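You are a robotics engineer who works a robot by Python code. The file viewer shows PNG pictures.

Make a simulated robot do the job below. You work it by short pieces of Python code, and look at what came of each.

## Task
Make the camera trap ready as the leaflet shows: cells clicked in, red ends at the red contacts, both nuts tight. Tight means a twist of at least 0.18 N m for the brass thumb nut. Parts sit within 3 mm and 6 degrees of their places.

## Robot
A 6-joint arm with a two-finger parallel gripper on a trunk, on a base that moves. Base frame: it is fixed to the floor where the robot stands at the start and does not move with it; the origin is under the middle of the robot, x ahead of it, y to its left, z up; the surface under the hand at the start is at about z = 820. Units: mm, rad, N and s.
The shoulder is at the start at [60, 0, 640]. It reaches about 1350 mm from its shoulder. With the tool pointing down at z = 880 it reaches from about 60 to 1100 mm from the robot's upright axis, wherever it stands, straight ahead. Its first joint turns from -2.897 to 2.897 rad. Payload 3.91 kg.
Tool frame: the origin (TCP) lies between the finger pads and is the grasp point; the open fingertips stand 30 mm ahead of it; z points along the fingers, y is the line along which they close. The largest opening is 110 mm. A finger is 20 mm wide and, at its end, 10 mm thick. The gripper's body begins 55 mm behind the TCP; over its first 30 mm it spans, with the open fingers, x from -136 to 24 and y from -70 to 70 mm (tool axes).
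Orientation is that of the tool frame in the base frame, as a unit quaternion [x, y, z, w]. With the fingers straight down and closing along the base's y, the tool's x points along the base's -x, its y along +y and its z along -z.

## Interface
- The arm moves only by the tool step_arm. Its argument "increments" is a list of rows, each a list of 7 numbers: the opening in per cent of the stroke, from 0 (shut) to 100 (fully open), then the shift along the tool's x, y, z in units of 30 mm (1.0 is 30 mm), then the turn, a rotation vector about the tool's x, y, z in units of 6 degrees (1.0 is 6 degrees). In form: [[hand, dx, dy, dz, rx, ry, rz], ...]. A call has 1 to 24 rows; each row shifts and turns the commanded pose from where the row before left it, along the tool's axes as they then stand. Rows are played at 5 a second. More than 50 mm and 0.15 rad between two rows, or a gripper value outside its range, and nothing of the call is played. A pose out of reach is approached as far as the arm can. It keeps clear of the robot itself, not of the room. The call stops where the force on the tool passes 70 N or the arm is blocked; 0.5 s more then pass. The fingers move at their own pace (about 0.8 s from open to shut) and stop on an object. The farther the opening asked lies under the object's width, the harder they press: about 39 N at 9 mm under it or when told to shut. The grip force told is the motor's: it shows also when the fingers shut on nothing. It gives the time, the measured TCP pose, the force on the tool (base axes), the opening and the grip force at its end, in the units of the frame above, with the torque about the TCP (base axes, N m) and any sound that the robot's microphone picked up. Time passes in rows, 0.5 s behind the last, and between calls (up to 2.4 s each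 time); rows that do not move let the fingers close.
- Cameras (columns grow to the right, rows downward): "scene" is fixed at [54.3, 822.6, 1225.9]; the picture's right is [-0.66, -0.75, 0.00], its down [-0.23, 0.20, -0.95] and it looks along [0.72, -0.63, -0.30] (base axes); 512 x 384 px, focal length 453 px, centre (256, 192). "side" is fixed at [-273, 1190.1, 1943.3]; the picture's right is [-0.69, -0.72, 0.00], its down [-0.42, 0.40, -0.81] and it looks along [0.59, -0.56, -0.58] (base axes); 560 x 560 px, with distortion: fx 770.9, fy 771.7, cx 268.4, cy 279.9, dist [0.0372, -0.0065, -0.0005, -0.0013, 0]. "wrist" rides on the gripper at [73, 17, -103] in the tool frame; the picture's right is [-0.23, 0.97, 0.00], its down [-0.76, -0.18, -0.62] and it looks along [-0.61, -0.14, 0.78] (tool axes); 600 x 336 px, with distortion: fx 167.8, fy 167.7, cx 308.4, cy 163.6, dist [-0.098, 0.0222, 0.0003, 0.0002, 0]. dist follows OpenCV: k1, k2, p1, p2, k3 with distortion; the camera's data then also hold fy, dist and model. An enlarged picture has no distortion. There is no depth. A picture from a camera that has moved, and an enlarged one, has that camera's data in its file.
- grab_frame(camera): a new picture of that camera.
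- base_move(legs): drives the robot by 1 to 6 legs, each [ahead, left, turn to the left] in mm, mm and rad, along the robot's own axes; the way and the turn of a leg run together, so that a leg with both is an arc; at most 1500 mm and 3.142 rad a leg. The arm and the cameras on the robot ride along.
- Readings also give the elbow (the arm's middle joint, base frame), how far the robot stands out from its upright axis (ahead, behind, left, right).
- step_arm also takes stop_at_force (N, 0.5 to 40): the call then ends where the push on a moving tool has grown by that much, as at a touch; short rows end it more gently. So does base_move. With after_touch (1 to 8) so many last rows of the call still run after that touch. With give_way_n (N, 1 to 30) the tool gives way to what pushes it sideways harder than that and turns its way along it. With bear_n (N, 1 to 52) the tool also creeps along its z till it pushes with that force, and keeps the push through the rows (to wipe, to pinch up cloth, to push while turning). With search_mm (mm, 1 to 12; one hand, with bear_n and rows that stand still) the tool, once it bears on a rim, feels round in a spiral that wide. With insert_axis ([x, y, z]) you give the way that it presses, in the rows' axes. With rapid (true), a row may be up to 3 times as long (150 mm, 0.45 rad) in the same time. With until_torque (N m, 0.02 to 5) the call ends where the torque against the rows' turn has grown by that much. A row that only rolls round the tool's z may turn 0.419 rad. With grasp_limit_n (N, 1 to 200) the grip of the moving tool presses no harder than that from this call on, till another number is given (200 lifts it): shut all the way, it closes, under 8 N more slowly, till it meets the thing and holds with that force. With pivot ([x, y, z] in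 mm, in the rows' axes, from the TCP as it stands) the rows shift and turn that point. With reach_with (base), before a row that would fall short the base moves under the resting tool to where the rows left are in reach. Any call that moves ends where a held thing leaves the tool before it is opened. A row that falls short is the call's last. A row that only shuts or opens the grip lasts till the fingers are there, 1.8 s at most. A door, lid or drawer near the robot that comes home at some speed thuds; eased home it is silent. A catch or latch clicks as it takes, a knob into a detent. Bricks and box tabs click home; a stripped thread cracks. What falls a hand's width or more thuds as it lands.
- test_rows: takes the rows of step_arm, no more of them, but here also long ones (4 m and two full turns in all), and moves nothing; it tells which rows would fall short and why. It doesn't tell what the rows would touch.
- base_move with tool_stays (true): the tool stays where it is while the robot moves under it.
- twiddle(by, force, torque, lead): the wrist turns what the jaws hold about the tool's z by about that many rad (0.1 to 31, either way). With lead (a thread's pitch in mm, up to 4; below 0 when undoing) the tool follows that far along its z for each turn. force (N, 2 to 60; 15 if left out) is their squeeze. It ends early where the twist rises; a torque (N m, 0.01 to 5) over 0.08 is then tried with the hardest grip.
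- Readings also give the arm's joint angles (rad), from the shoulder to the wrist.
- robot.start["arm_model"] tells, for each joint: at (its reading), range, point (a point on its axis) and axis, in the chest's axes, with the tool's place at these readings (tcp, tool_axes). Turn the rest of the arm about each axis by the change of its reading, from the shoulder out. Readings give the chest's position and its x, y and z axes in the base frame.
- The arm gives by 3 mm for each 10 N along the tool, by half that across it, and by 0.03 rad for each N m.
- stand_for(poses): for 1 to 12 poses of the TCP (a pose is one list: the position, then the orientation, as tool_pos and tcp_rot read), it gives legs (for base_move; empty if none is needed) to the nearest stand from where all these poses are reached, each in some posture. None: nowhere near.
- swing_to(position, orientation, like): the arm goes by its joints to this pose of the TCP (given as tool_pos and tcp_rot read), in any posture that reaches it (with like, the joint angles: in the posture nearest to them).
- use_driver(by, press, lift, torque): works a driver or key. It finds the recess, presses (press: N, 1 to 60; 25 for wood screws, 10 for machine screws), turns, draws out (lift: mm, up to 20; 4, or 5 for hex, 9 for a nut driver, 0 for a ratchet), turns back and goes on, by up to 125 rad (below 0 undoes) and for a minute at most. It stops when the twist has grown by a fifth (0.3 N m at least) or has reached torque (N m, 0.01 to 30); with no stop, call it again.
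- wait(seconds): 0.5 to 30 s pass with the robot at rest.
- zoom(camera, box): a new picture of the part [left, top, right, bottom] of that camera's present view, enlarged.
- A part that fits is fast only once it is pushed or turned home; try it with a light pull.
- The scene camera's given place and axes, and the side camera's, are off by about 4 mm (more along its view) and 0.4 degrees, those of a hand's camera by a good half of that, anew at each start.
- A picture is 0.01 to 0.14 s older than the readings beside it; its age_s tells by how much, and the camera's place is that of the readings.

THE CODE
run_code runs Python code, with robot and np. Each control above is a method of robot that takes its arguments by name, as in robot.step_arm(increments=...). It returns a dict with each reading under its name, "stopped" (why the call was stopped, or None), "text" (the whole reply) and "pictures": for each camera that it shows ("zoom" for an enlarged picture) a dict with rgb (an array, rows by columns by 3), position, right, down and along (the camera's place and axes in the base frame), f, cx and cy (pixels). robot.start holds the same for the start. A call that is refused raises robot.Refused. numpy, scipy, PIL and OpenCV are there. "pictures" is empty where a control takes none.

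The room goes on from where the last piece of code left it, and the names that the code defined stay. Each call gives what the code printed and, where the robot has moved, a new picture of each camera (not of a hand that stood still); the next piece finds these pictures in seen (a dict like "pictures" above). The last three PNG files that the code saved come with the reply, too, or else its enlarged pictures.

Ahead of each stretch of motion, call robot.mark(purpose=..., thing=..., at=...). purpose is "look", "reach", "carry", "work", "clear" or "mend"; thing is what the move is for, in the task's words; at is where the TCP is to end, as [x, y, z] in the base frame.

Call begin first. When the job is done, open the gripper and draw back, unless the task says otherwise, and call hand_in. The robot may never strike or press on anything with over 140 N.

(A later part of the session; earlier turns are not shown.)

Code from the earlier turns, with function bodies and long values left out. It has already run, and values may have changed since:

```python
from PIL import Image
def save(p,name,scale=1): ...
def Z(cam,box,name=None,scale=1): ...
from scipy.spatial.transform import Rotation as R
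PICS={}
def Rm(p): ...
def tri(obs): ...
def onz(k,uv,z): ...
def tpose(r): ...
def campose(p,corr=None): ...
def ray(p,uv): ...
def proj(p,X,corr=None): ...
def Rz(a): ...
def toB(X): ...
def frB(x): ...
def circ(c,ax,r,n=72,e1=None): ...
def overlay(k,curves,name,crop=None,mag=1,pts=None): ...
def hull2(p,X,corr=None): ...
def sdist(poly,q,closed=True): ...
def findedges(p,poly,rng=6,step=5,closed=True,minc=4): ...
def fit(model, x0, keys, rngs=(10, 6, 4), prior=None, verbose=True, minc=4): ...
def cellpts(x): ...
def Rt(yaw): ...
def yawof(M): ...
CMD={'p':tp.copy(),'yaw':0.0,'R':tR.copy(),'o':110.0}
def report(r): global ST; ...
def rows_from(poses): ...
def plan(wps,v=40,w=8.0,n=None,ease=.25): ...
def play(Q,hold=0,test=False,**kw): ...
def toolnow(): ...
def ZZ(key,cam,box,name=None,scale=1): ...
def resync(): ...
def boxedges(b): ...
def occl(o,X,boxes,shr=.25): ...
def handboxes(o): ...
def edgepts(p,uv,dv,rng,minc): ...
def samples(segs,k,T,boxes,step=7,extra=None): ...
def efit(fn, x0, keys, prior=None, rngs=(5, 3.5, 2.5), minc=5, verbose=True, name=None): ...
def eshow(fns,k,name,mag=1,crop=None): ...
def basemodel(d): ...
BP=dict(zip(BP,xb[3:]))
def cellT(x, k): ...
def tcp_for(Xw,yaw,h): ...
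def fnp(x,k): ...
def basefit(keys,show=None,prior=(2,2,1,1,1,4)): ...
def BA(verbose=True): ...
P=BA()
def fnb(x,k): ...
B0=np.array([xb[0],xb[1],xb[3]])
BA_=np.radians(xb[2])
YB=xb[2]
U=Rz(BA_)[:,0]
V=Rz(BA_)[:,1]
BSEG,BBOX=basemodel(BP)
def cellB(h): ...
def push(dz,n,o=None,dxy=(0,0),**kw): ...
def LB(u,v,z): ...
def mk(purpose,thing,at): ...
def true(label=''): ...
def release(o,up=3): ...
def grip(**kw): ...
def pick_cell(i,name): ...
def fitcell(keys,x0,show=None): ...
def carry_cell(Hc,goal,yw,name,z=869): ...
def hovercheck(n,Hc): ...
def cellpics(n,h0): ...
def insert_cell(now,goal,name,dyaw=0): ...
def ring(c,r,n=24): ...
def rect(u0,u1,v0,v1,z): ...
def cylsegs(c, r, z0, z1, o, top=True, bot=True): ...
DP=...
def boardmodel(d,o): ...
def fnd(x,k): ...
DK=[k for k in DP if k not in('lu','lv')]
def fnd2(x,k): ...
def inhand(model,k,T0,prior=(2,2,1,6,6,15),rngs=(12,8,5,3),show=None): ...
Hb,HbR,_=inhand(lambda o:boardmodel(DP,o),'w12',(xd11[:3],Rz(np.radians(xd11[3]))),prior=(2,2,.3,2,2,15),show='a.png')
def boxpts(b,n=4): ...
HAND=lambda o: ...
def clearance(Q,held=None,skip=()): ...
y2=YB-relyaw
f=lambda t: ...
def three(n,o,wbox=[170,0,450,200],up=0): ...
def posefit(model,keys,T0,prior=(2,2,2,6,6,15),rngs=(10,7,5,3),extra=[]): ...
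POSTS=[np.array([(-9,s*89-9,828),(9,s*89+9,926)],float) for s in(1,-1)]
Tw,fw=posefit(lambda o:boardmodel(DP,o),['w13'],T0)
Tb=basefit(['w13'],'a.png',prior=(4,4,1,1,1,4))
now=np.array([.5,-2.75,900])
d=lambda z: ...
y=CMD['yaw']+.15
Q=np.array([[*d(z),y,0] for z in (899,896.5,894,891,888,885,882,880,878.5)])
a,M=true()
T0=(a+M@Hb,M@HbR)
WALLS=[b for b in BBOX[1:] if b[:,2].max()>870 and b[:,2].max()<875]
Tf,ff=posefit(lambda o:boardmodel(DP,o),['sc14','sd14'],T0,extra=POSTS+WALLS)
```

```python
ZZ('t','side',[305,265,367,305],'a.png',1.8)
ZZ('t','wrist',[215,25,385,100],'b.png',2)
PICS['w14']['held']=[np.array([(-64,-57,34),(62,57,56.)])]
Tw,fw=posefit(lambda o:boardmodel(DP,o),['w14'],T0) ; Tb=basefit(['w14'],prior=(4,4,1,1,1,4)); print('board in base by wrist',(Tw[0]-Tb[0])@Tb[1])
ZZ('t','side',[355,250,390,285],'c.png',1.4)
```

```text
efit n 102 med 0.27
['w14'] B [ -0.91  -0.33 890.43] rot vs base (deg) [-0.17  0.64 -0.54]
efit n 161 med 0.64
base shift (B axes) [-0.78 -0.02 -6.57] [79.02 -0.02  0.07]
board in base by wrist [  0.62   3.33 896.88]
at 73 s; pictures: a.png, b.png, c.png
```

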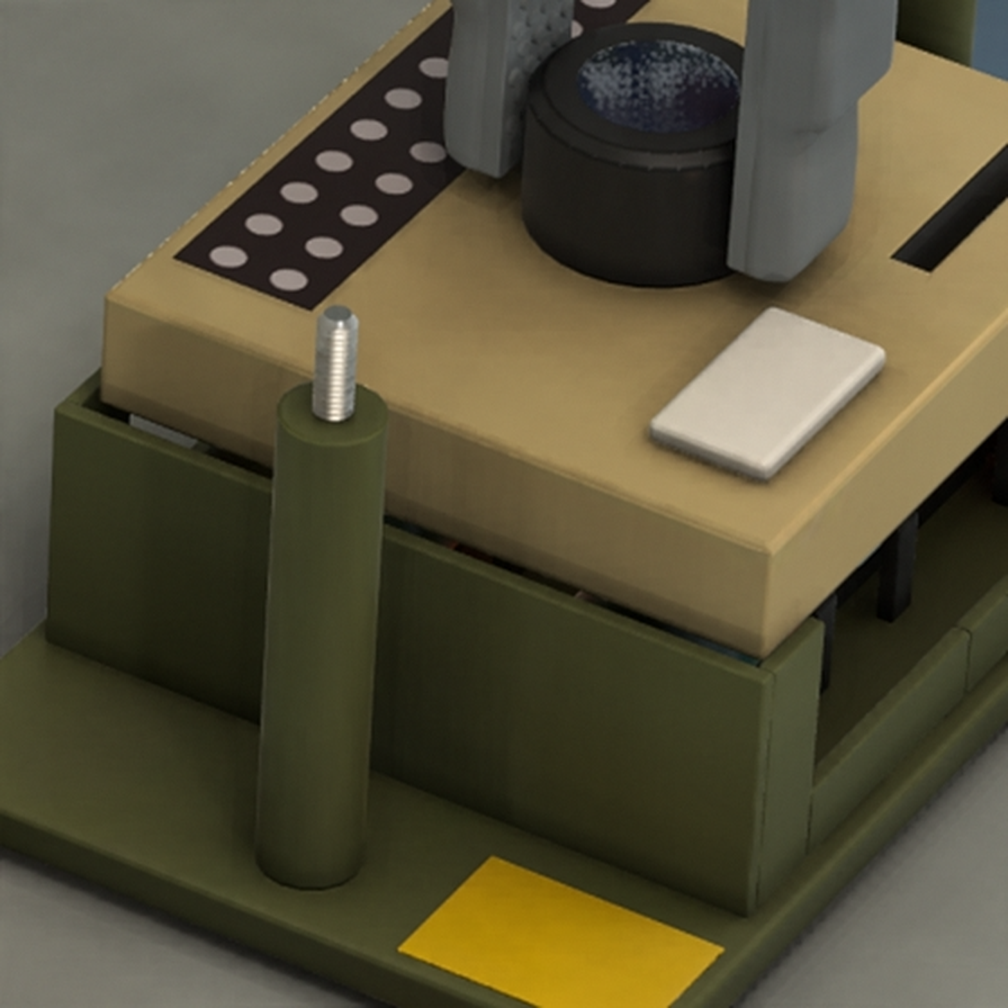

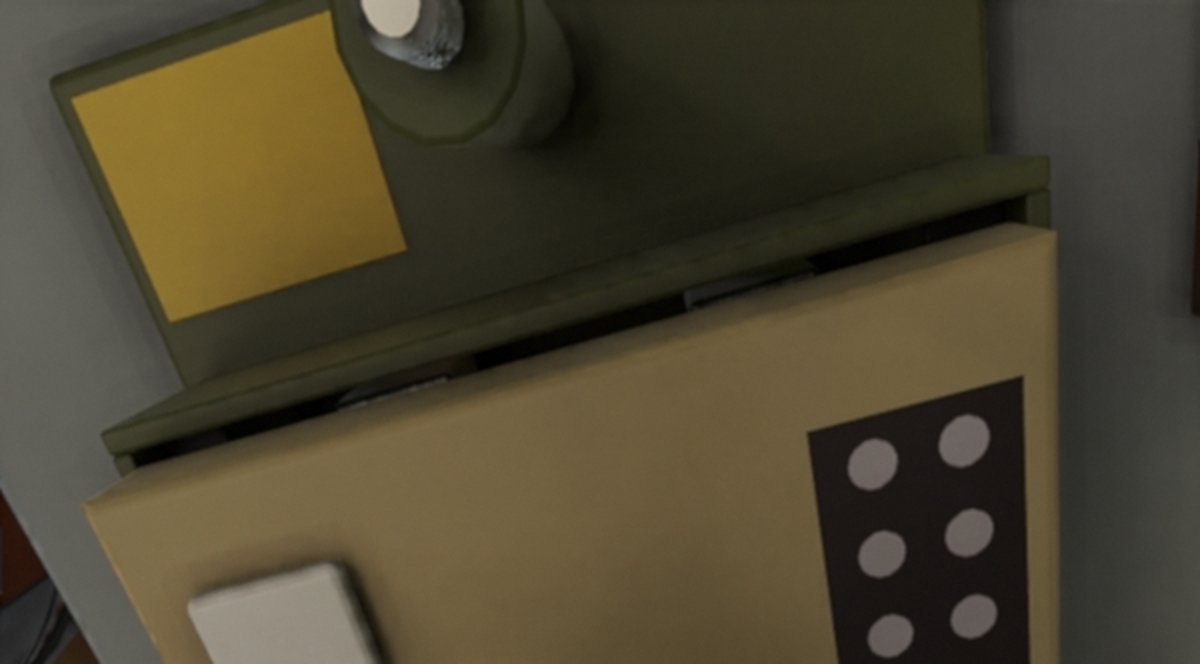

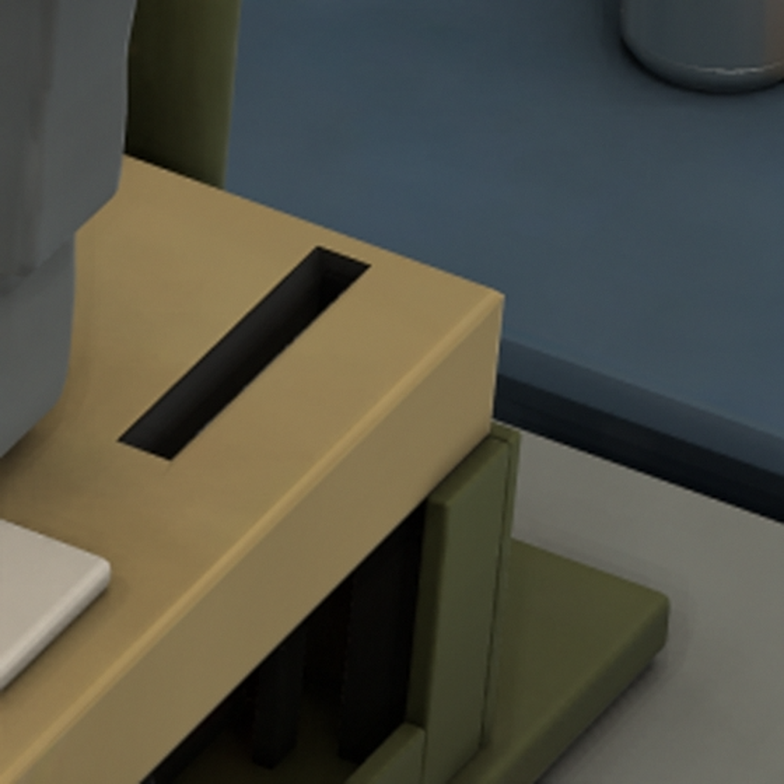

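```python
mk('carry','camera board',tcp_for(LB(0,0,881.5),y2,Hb))
resync(); 
now=np.array([-1.2,-.45,891.3]); d=lambda z:CMD['p']+Rz(BA_)@(np.r_[0,0,z]-now); y=CMD['yaw']+.35
M0=CMD['R'].copy(); poses=[(d(z),Rz(np.radians(.35))@M0,0) for z in (891.6,890.5,888,885,882,880,878.5)]
r=robot.step_arm(increments=rows_from(poses),stop_at_force=8); resync(); report(r); a,M=true(); print(toB(a+M@Hb))
```

```text
t 75.3 stop stopped in row 7: the force on the tool changed by as much as was asked; the commanded pose now lies on the row's line, as far along as the tool got | pos [699.4   3.3 919.9] B [ -0.71   3.48 916.85] yaw -78.07 tilt(mrad) [ 4.66 -3.78] | F [0.9, 0.0, -2.4] T [0.0, 0.02, -0.02] | w 37.2 g 38.8 | err [-0.35  2.83 -1.47]
    stopped in row 7: the force on the tool changed by as much as was asked; the commanded pose now lies on the row's line, as far along as the tool got
 true B [ -0.95   0.64 918.32] err [0. 0. 0.] yaw -77.86 tilt [ 3.91 -2.  ]
[ -0.66  -0.47 883.25]
at 75 s; pictures: scene, wrist, side
```

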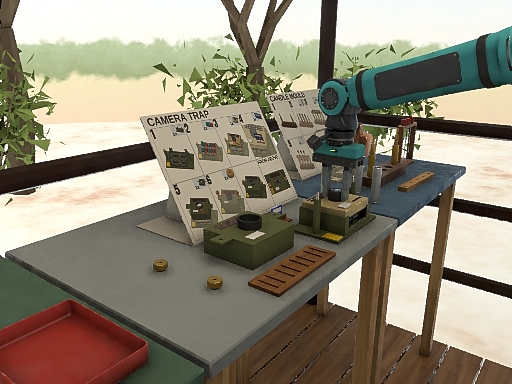

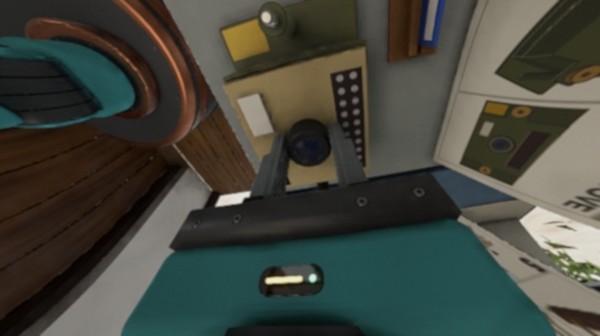

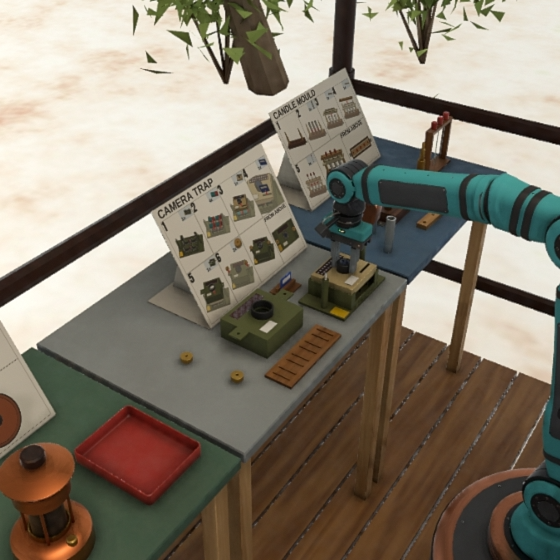

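```python
three(15,37); a,M=true(); T0=(a+M@Hb,M@HbR)
Tf,ff=posefit(lambda o:boardmodel(DP,o),['sc15','sd15'],T0,extra=POSTS+WALLS)
eshow([ff('sc15')],'sc15','a.png')
```

```text
true B [ -0.95   0.64 918.32] err [0. 0. 0.] yaw -77.86 tilt [ 3.91 -2.  ]
efit n 702 med 0.97
['sc15', 'sd15'] B [ -0.02   0.82 884.26] rot vs base (deg) [-0.08  0.07  0.28]
at 75 s; pictures: a.png
```

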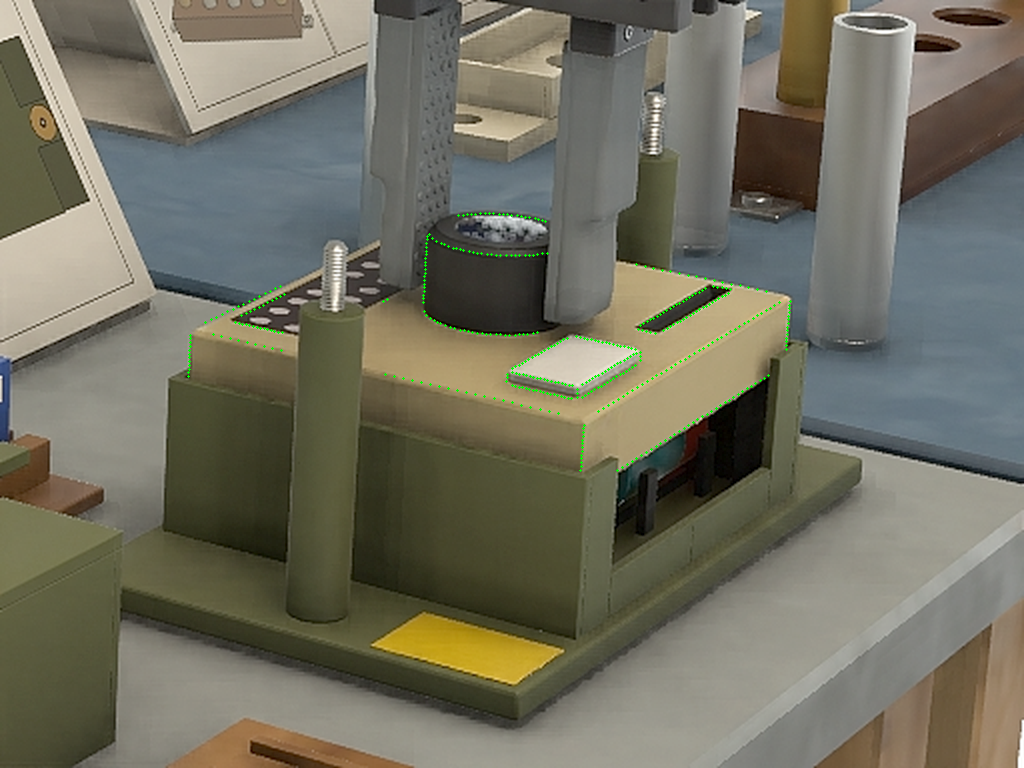

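```python
KP=dict(t=2.0,w=21.2,h=35,lv=16.5,l0=-3.5,l1=-15)
def cardmodel(d,o=None,rails=True):
    from types import SimpleNamespace as NS
    b=NS(**d); box=np.array([(-b.t,-b.w,-b.h),(b.t,b.w,0)]); e=-b.t-.1
    Y=np.array([(e,-b.lv,b.l0),(e,b.lv,b.l0),(e,b.lv,b.l1),(e,-b.lv,b.l1)])
    return np.vstack([np.array(boxedges(box)),np.stack([Y,np.roll(Y,1,0)],1)]),[box]+([np.array([(-12,-28,-40),(12,28,-22.5)])] if rails else [])
KK=list(KP); c=(P['card_l']+P['card_r'])/2; cov=toB(P['c_hR'])
def fnk(x,k):
    d=dict(KP); d.update(zip(KK,x[5:])); segs,bx=cardmodel(d); T=(x[:3],Rz(np.radians(x[3]))@R.from_rotvec([0,np.radians(x[4]),0]).as_matrix())
    return segs,T,bx+[(frB(np.array([cov+[-17,-14,-5],cov+[17,20,0]]))-T[0])@T[1]]
x0=np.r_[c,11.7,0,list(KP.values())]
xk=efit(fnk,x0,['sd_card','sc_card','w3','w0_base','w4'],prior=[2]*len(x0),rngs=(12,8,5,3))
print(xk[:5],toB(xk[:3]),dict(zip(KK,np.round(xk[5:],2))))
eshow([fnk(xk,0)],'sd_card','a.png'); eshow([fnk(xk,0)],'w4','b.png',2,(80,380,420,664))
print(toB(onz('sd_card',(558,363),839)),toB(onz('sc_card',(535,404),839)),tri([('sd_card',(558,363)),('sc_card',(535,404))])[0][2]-B0[2],tri([('sd_card',(648,440)),('sc_card',(637,497))])[0][2]-B0[2])
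```

```text
efit n 562 med 0.52
[805.54  94.2  861.73  12.32   0.19] [121.72  70.86 858.68] {'t': np.float64(1.57), 'w': np.float64(21.53), 'h': np.float64(34.98), 'lv': np.float64(17.15), 'l0': np.float64(-3.86), 'l1': np.float64(-14.84)}
[111.05  42.85 835.95] [110.1   44.26 835.95] 834.6857549835559 822.4365456885852
at 75 s; pictures: a.png, b.png
```

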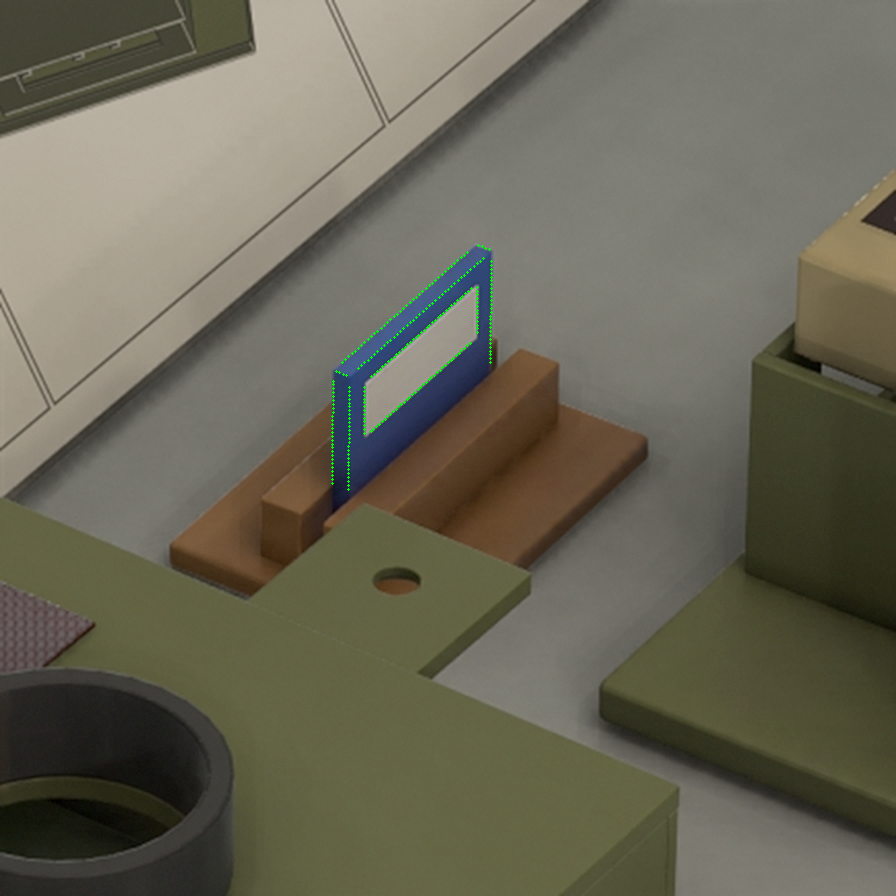

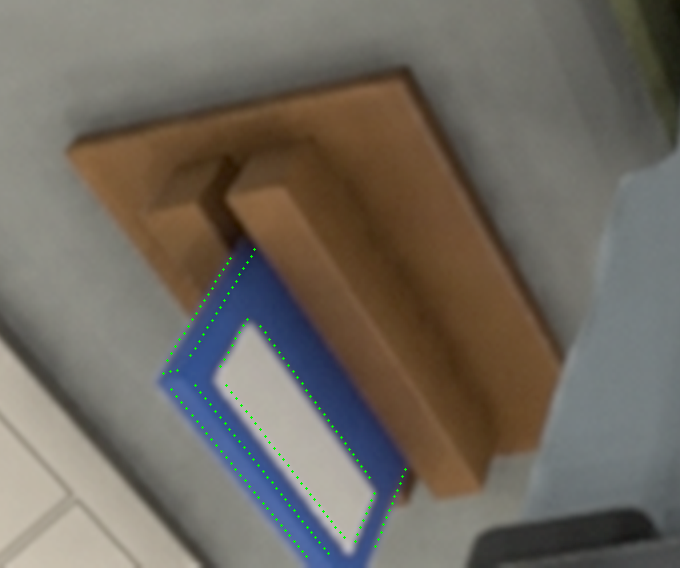

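```python
KP.update(zip(KK,xk[5:])); KP['t']=1.75
resync()
r=robot.step_arm(increments=[[0,0,0,1.6/30,0,0,0],[0,0,0,1.4/30,0,0,0],[0,0,0,0,0,0,0]]); resync(); report(r)
if r['wrist_force'][2]>-1.2:
    mk('clear','camera board',CMD['p']+[0,0,30])
    release(50,0.5)
    p0=CMD['p'].copy(); g=xk[:3]+[0,0,17.3]; yk=xk[3]-90-.3
    Q=plan([(p0+[0,0,24],CMD['yaw'],50),(LB(55,32,950),yk,34),(g+[0,0,45]-U*6-V*3,yk,24),(g+[0,0,22],yk,22)],v=30); print(len(Q)); clearance(Q)
    mk('reach','memory card',g); r=play(Q,hold=1); true()
```

```text
t 76.1 stop None | pos [699.1   2.8 919.8] B [ -1.11   3.05 916.75] yaw -78.07 tilt(mrad) [ 4.66 -3.78] | F [0.3, 1.0, 0.4] T [-0.03, -0.09, 0.07] | w 37.2 g 39.3 | err [-1.5   1.8  -1.27]
t 77.1 stop None | pos [699.5   1.9 917.3] B [ -0.9    2.09 914.25] yaw -78.07 tilt(mrad) [ 4.66 -3.78] | F [0.4, 0.0, 0.2] T [0.04, -0.01, -0.02] | w 50.2 g 0.0 | err [-0.42 -0.41 -2.12]
9
clearance {'leaflet': (52.3, 8), 'studs': (49.2, 0), 'tube': (103.0, 0), 'cover': (66.4, 8)}
t 79.5 stop None | pos [806.3  93.9 898.6] B [122.4   70.41 895.55] yaw -78.07 tilt(mrad) [ 4.66 -3.78] | F [0.6, 0.3, -0.3] T [-0.01, -0.03, -0.02] | w 22.3 g 0.0 | err [ 0.76 -0.3  -2.43]
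 true B [124.82  71.11 898.14] err [3.11 0.24 0.17] yaw -77.98 tilt [ 2.39 -0.99]
at 80 s; pictures: scene, wrist, side
```

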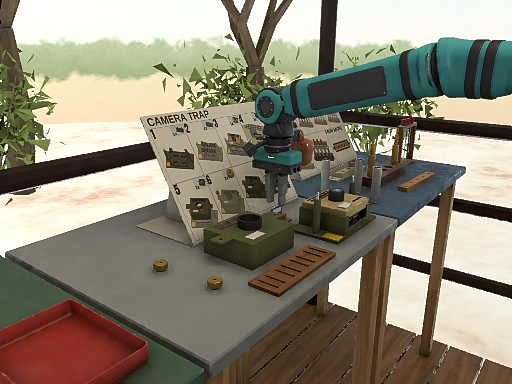

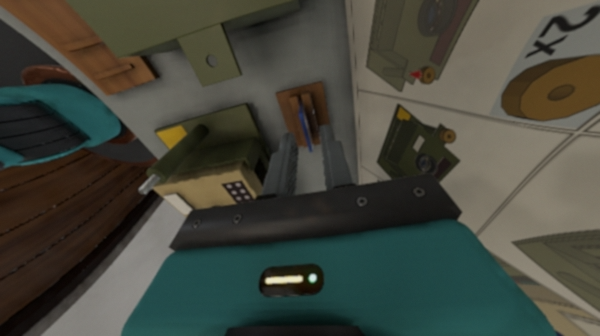

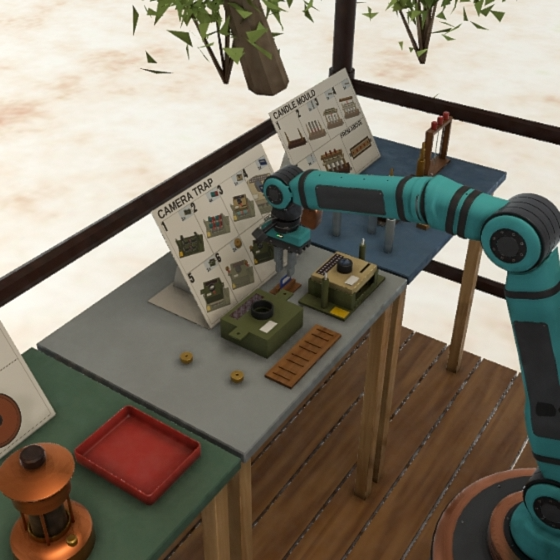

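```python
three(16,22,wbox=[240,70,380,180]); a,M=true()
Tk0=(xk[:3],Rz(np.radians(xk[3])))
hk,hR,Tk=inhand(lambda o:cardmodel(KP),'w16',Tk0,prior=(2,2,.2,1,3,15),show='a.png')
TBD,ff=posefit(lambda o:boardmodel(DP,o),['sc16','sd16'],(LB(0,.5,882),Rz(BA_)),extra=POSTS+WALLS); eshow([ff('sd16')],'sd16','b.png')
ZZ('t','scene',[250,165,310,235],'c.png',2)
```

```text
true B [124.82  71.11 898.14] err [3.11 0.24 0.17] yaw -77.98 tilt [ 2.39 -0.99]
efit n 99 med 0.5
shift [ 0.77  0.38  0.1  -0.07 28.69 -6.37] in tool [ 0.04 -2.36 39.36] yaw 11.956509544441458
efit n 826 med 1.16
['sc16', 'sd16'] B [ -0.65  -0.03 884.01] rot vs base (deg) [ 0.   -0.04  0.19]
at 80 s; pictures: a.png, b.png, c.png
```

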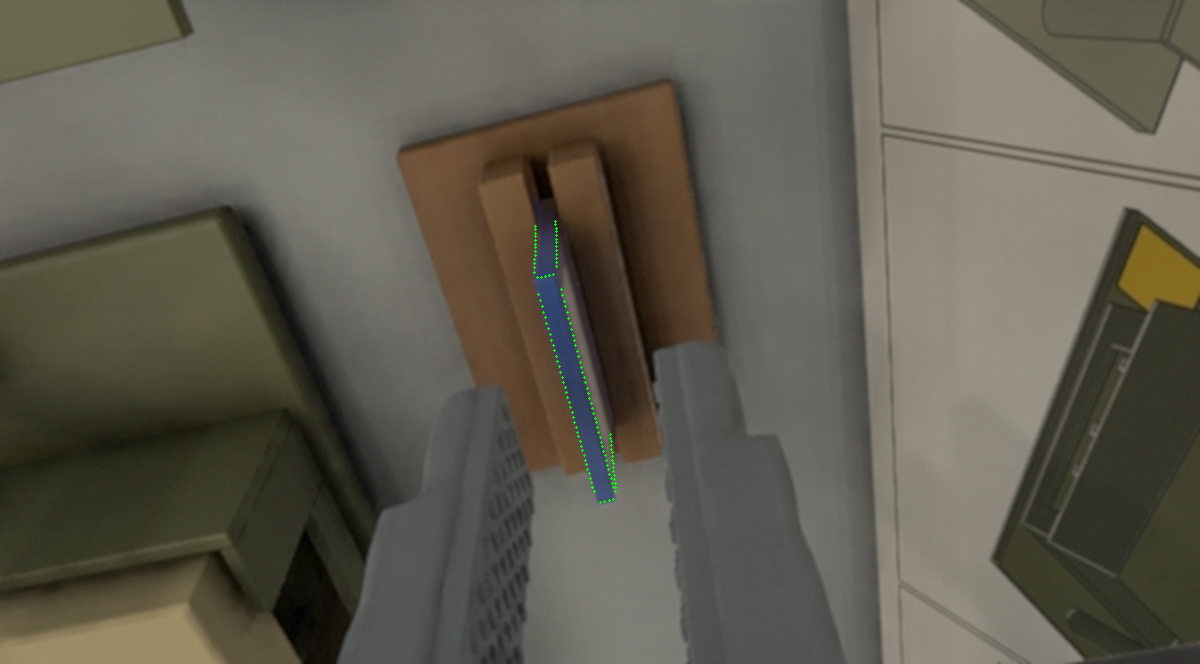

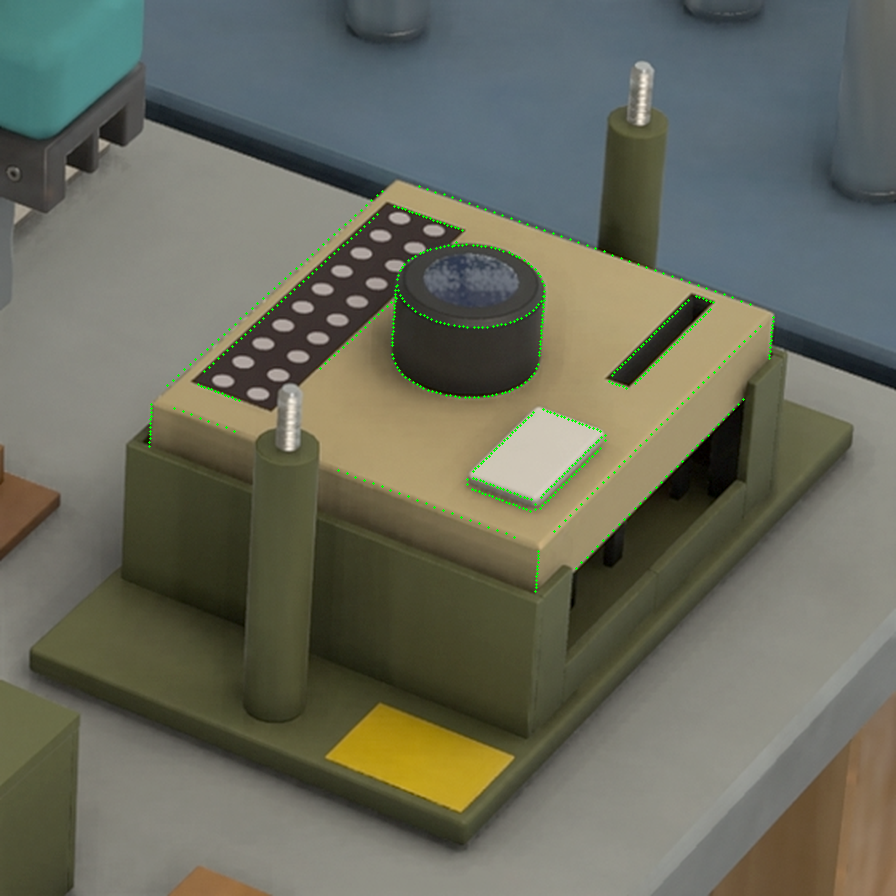

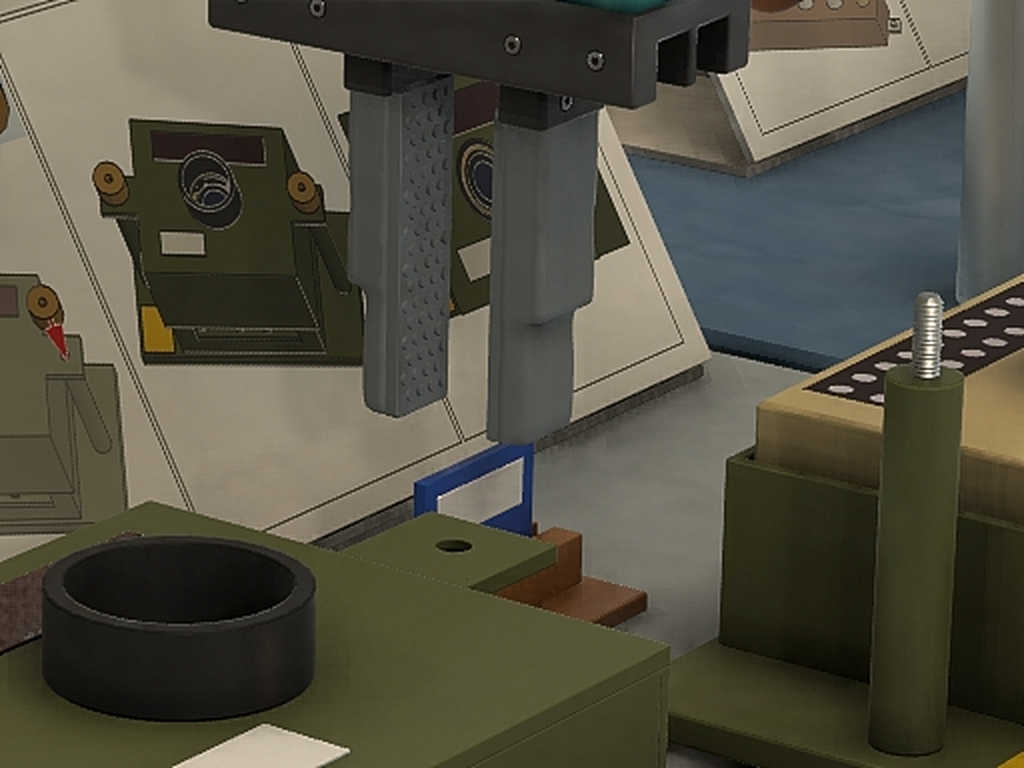

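```python
def fnd3(x,k):
    i={'13':0,'16':1}[k[2:]]; y=np.r_[x[4*i:4*i+4],x[8:]]; segs,T,bx=fnd(y,k)
    return segs,T,bx+[(frB(b)-T[0])@T[1] for b in POSTS+WALLS]
def occ_local(b,T):
    c=(frB(b.mean(0))-T[0])@T[1]; h=abs(b[1]-b[0])/2; return np.array([c-h,c+h])
def fnd3(x,k):
    i={'13':0,'16':1}[k[2:]]; y=np.r_[x[4*i:4*i+4],x[8:]]; segs,T,bx=fnd(y,k)
    return segs,T,bx+[occ_local(b,T) for b in POSTS+WALLS]
x0=np.r_[LB(-.12,-2.75,900.15),YB-.17,LB(-.65,0,884),YB+.19,[DP[k] for k in DK]]
x=efit(fnd3,x0,['sc13','sd13','sc16','sd16'],prior=[2]*len(x0),rngs=(7,5,3))
print(toB(x[:3]),toB(x[4:7]),x[3]-YB,x[7]-YB,{k:round(float(v),2) for k,v in zip(DK,x[8:])})
eshow([fnd3(x,'sc16')],'sc16','a.png',1.5,(400,180,900,660))
p=ZZ('t','scene',[348,202,372,222],None,2); Image.fromarray((255*(p['rgb']/255.)**.45).astype(np.uint8)).resize((1024,768),Image.LANCZOS).save('b.png')
eshow([(BSEG,(B0,Rz(BA_)),BBOX)],'w3','c.png',3,(800,300,1000,500))
```

```text
efit n 1660 med 0.5
[ -0.57  -2.2  900.08] [ -1.27   0.97 884.18] 0.1196150080336782 0.4287055814848877 {'hu': 55.82, 'hv': 62.5, 'h': 19.75, 'lr': 18.77, 'lh': 21.81, 'su0': -40.76, 'su1': -34.03, 'sv0': -58.47, 'sv1': -11.67, 'eu0': 28.85, 'eu1': 52.7, 'ev': 48.88, 'wu0': -46.8, 'wu1': -27.45, 'wv0': 12.35, 'wv1': 49.02, 'wz': 2.68}
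at 80 s; pictures: a.png, b.png, c.png
```

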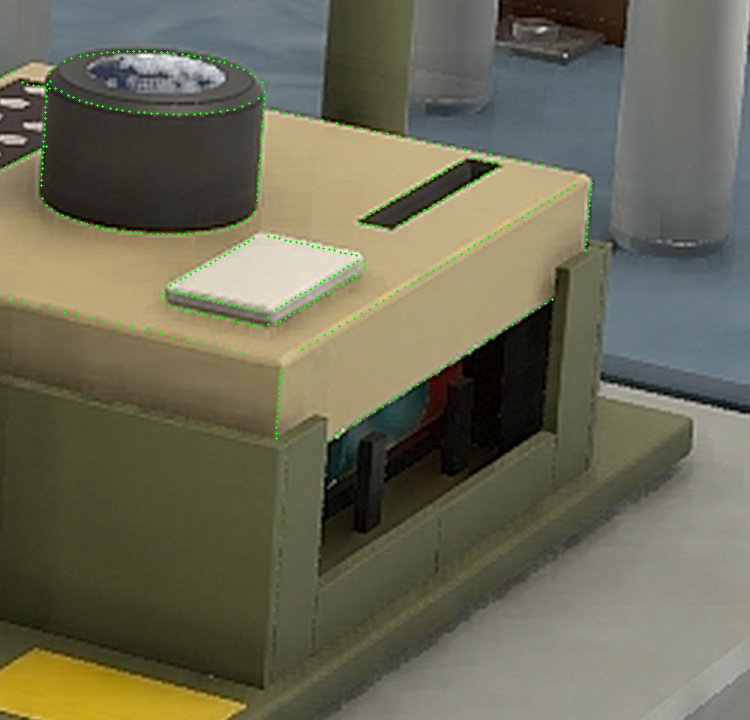

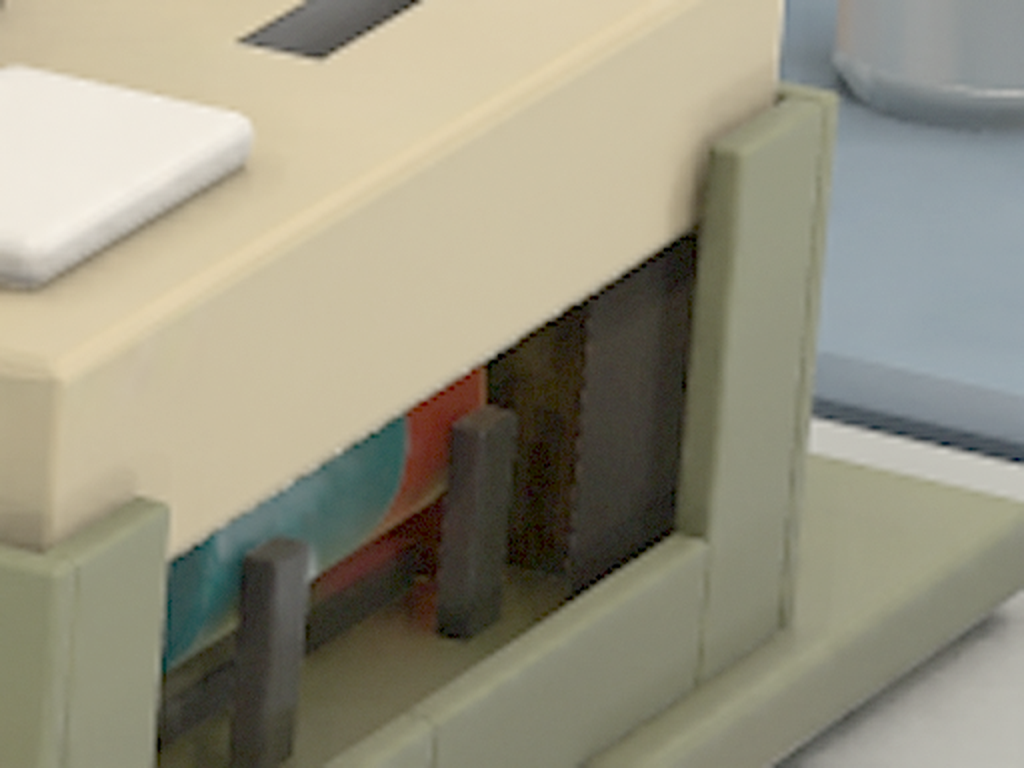

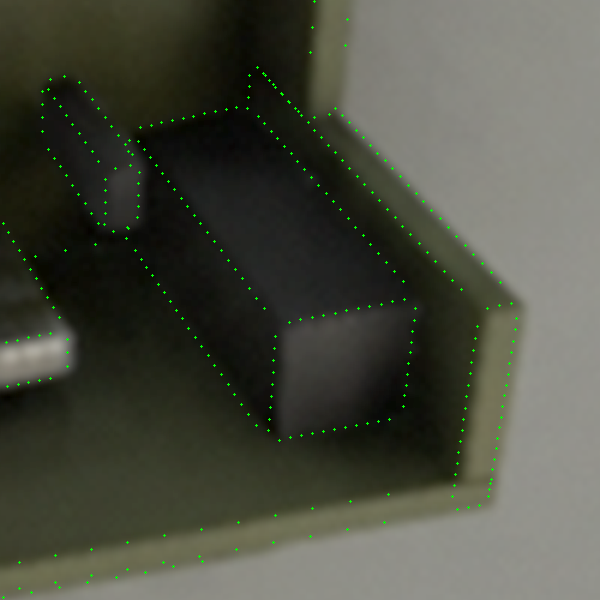

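```python
ZZ('t','scene',[240,120,280,160],'a.png',2)
def fnl(x,k):
    d=dict(BP); d.update(lez=x[0],lu=x[1],lv=x[2],wz=x[3]); segs,bx=basemodel(d); return segs,(B0+x[4:7],Rz(BA_)),bx
for ks in (['w1_base'],['w2_base'],['sc_base'],['sd_base'],['w3'],['w4']):
    print(ks,efit(fnl,[BP['lez'],BP['lu'],BP['lv'],BP['wz'],0,0,0],ks,prior=[3,.2,.2,3,1,1,.3],rngs=(8,5,3),verbose=False))
eshow([(BSEG,(B0,Rz(BA_)),BBOX)],'sc_base','b.png',3,(660,320,860,520))
eshow([(BSEG,(B0,Rz(BA_)),BBOX)],'w2_base','c.png',3,(80,220,420,420))
```

```text
['w1_base'] [861.53  47.1   52.66 870.73  -0.31   0.19   0.39]
['w2_base'] [861.66  46.96  52.77 870.77   0.32   0.01   0.04]
['sc_base'] [861.74  47.23  52.61 870.85   0.59  -0.74  -0.45]
['sd_base'] [861.54  47.07  52.76 870.99   1.36  -1.62  -1.84]
['w3'] [861.58  47.46  52.56 870.91   0.03  -0.24   0.81]
['w4'] [861.63  47.56  52.47 870.79   0.2    0.     0.25]
at 80 s; pictures: a.png, b.png, c.png
```

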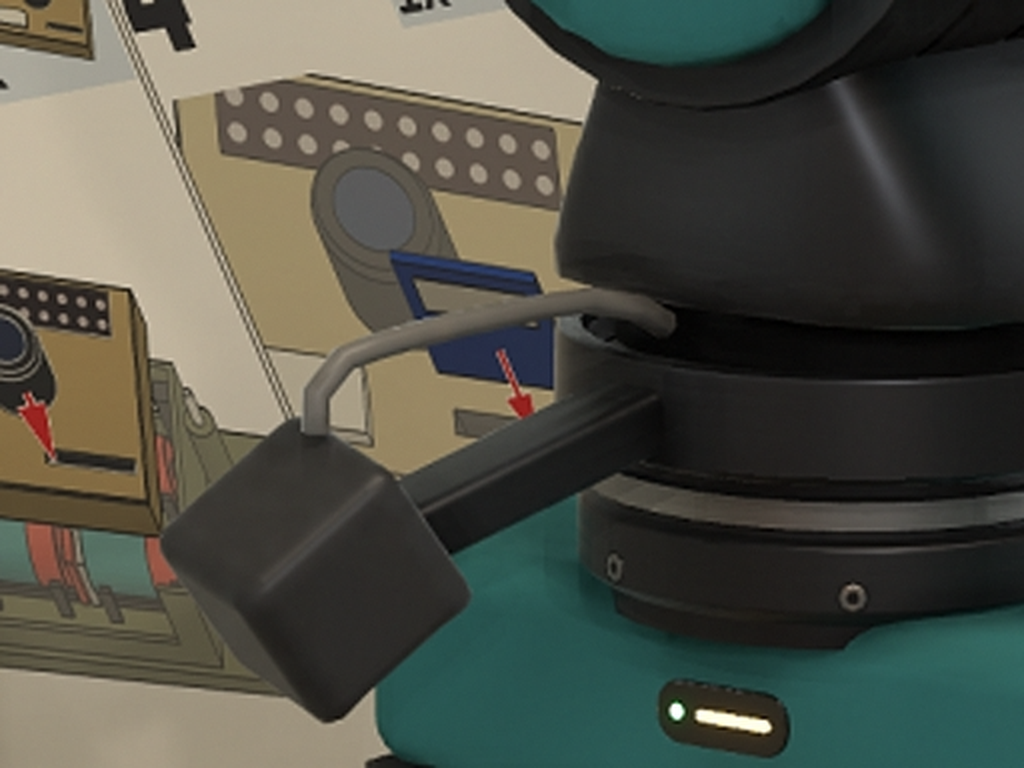

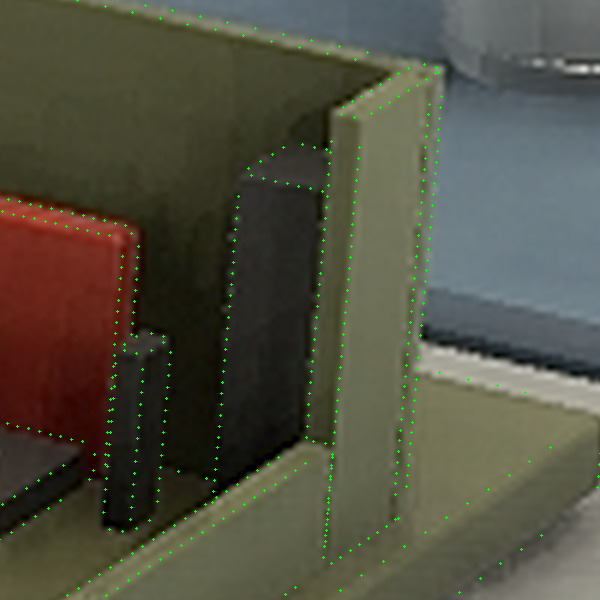

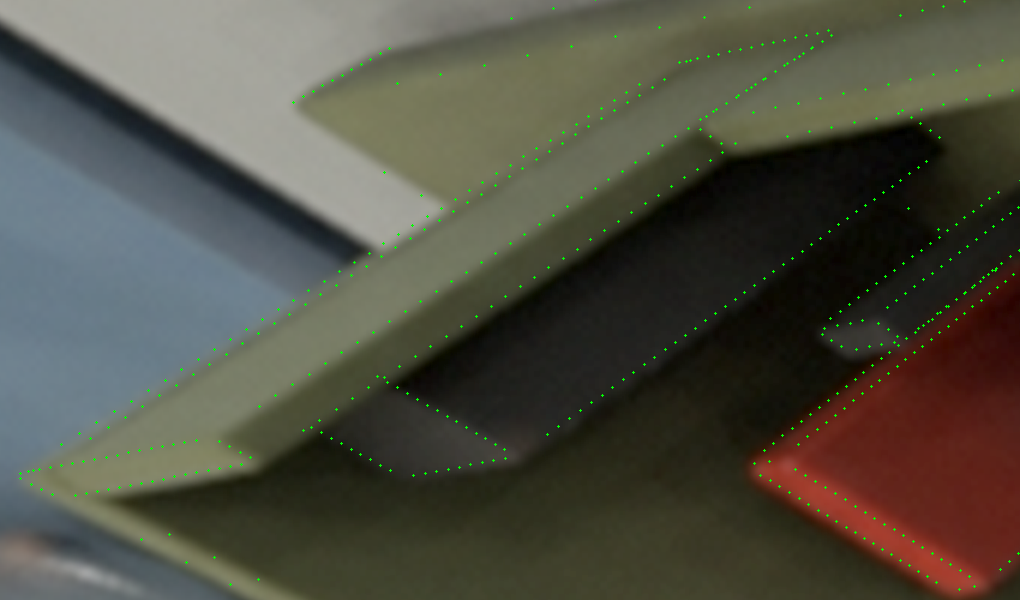

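```python
def crop(k,box,mag,gam=.6):
    p=PICS[k]; s=p['scale']; im=Image.fromarray((255*(p['rgb']/255.)**gam).astype(np.uint8))
    return im.resize((int((box[2]-box[0])*mag),int((box[3]-box[1])*mag)),Image.BICUBIC,box=[b/s for b in box])
def montage(ims,name,cols=2):
    w=max(i.width for i in ims); h=max(i.height for i in ims); rows=(len(ims)+cols-1)//cols; o=Image.new('RGB',(w*cols,h*rows))
    for i,m in enumerate(ims): o.paste(m,((i%cols)*w,(i//cols)*h))
    o.save(name)
montage([crop('sd_board',(60,330,200,470),3.5),crop('sd_board',(320,520,460,660),3.5),crop('sc_board',(50,340,190,480),3.5),crop('sc_board',(280,520,420,660),3.5)],'a.png')
montage([crop('sc13',(170,250,330,410),3),crop('sc13',(520,320,680,480),3),crop('sc13',(680,220,840,380),3),crop('w0_cover',(640,400,960,560),1.5)],'b.png')
for n,o in {'plate bottom FL':[('sd_base',(465,843)),('sc_base',(518,719))],'tray bottom':[('sd_cells',(335,800)),('sc_cells',(392,716))],'cover bottom':[('sd_cover',(494,884)),('sc_cover',(538,744))]}.items(): print(n,toB(tri(o)[0]))
```

```text
plate bottom FL [-63.38 102.47 820.44]
tray bottom [-83.13 362.7  817.06]
cover bottom [ 12.31 309.71 817.49]
at 80 s; pictures: a.png, b.png
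```

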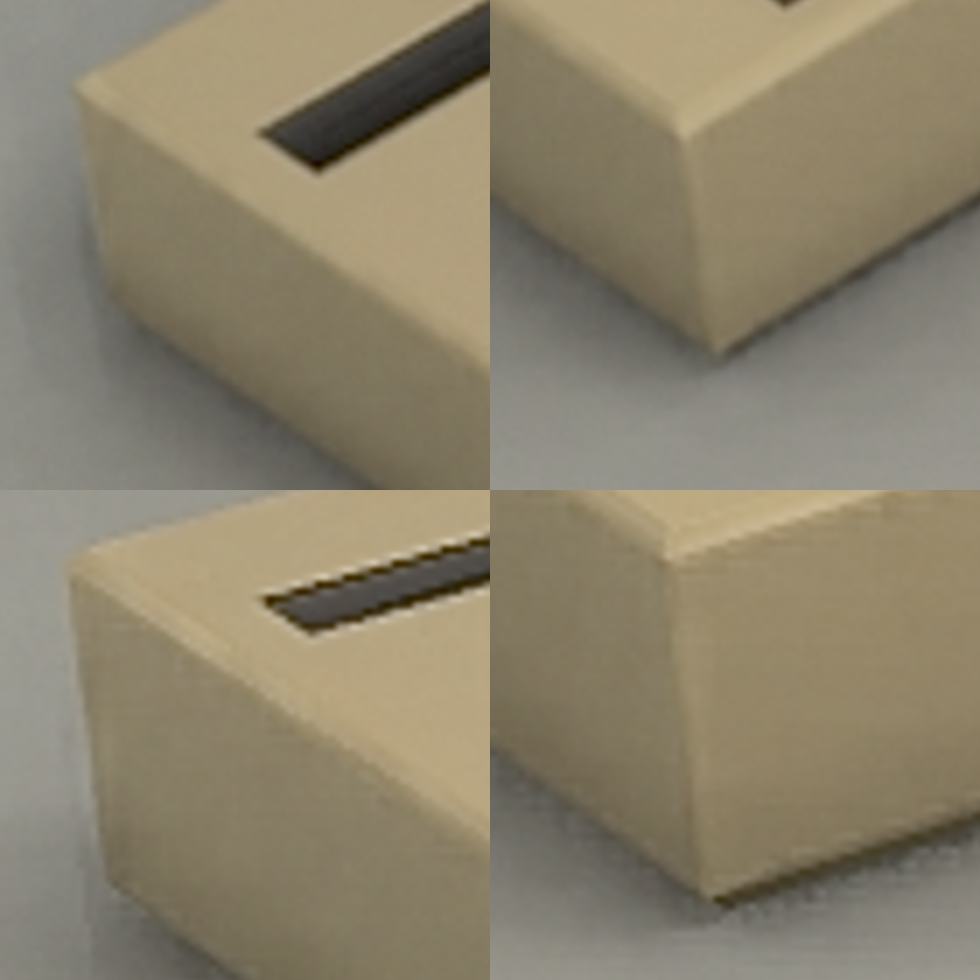

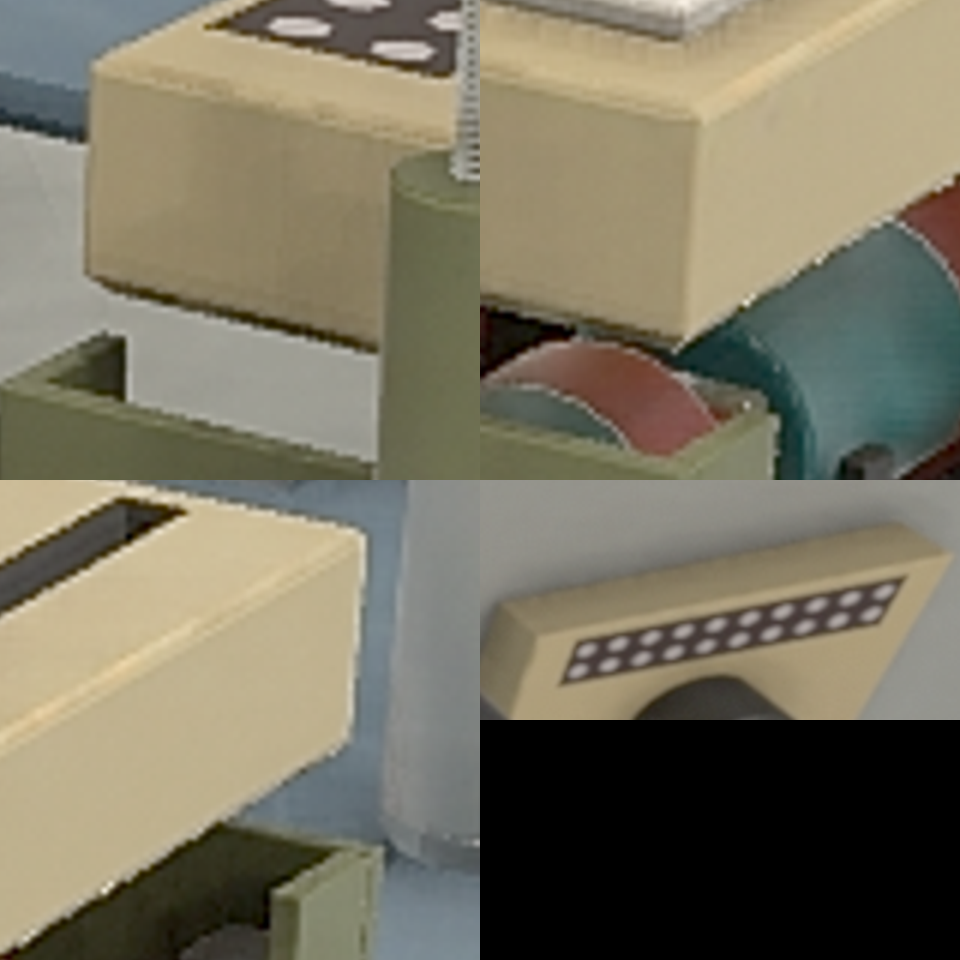

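```python
DP2=dict(DP); DP2.update(zip(DK,x[8:])); TBD=(x[4:7].copy(),Rz(np.radians(x[7])))
resync(); yk=12.05-90
g=tcp_for(Tk[0],yk,[0.5,-.25,17.3])
r=play(plan([(g+[0,0,12],yk,22),(g,yk,18)],n=4),hold=1); a,M=true()
if not r['stopped'] and np.linalg.norm(a-g)<2.5: grip()
```

```text
t 81.0 stop None | pos [803.5  92.8 877.4] B [119.43  69.91 874.35] yaw -78.14 tilt(mrad) [-0.97 -4.37] | F [0.5, 0.0, 1.0] T [0.01, -0.01, 0.02] | w 18.2 g 0.1 | err [-3.16 -1.34 -1.72]
 true B [121.36  70.25 874.9 ] err [-1.44 -0.32 -1.17] yaw -77.96 tilt [-1.96 -0.38]
t 81.5 stop None | pos [802.6  93.1 877.9] B [118.61  70.38 874.85] yaw -78.14 tilt(mrad) [-0.97 -4.37] | F [-0.2, 0.4, 0.0] T [-0.01, -0.03, 0.03] | w 2.1 g 39.3 | err [-4.06 -1.04 -1.22]
    mean force: [-0.34, 0.08, 0.16]
at 82 s; pictures: scene, wrist, side
```

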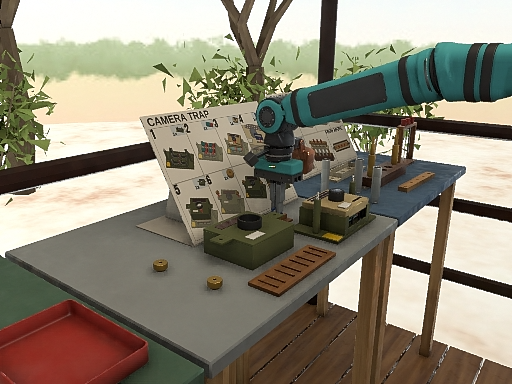

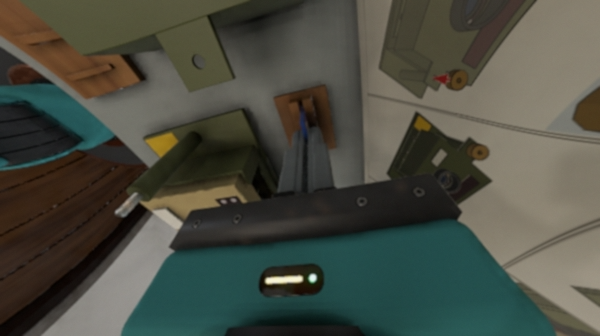

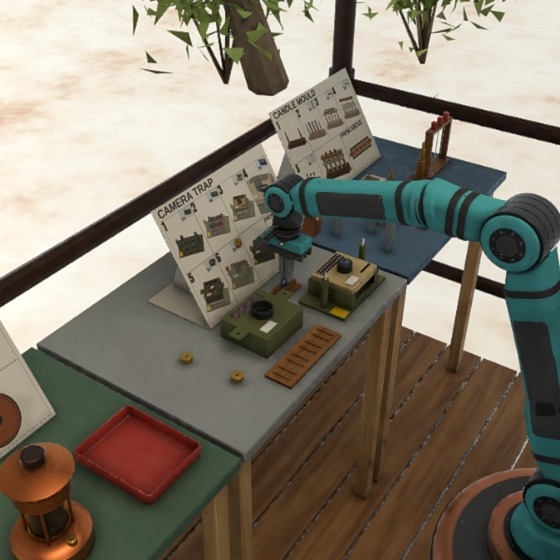

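```python
a,M=true(); Hk=M.T@(Tk[0]-a); Hk[1]=-.25; print(Hk)
slot=TBD[0]+TBD[1]@[(DP2['su0']+DP2['su1'])/2,(DP2['sv0']+DP2['sv1'])/2,0]; print(toB(slot))
resync(); p0=CMD['p'].copy(); ys=YB+.3-90+.2
tgt=tcp_for(slot+[0,0,36+7],ys,Hk); tb=toB(tgt)
Q=plan([(p0+[0,0,22],CMD['yaw'],0),(LB(105,60,945),ys,0),(LB(45,21,970),ys,0),(LB(-22,-23,968),ys,0),(tgt+[0,0,12],ys,0),(tgt,ys,0)],v=28); print(len(Q)); print(toB(Q[:,:3]))
mk('carry','memory card',tgt-[0,0,25]); r=play(Q,hold=1); true()
```

```text
true B [121.21  71.11 876.24] err [-1.59  0.54  0.17] yaw -78.01 tilt [-2.54 -2.25]
[-0.02 -0.25 17.47]
[-38.4  -34.38 884.18]
13
[[121.21  71.11 880.45]
 [121.21  71.11 893.07]
 [119.15  69.69 913.84]
 [109.56  63.1  938.46]
 [ 92.    51.43 955.38]
 [ 70.63  37.61 965.24]
 [ 48.07  23.   969.91]
 [ 25.15   8.1  969.86]
 [  2.24  -6.8  969.3 ]
 [-20.48 -21.96 968.11]
 [-36.29 -33.03 960.74]
 [-38.15 -34.36 948.85]
 [-38.15 -34.36 944.64]]
t 84.5 stop None | pos [668.3 -43.1 944.6] B [-40.61 -35.61 941.55] yaw -77.66 tilt(mrad) [ 3.12 -2.51] | F [0.3, -0.3, 0.5] T [0.01, -0.02, -0.04] | w 1.9 g 39.4 | err [-2.15 -1.73 -3.09]
 true B [-39.67 -36.02 944.35] err [-1.52 -1.65 -0.29] yaw -77.48 tilt [1.44 4.28]
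at 84 s; pictures: scene, wrist, side
```

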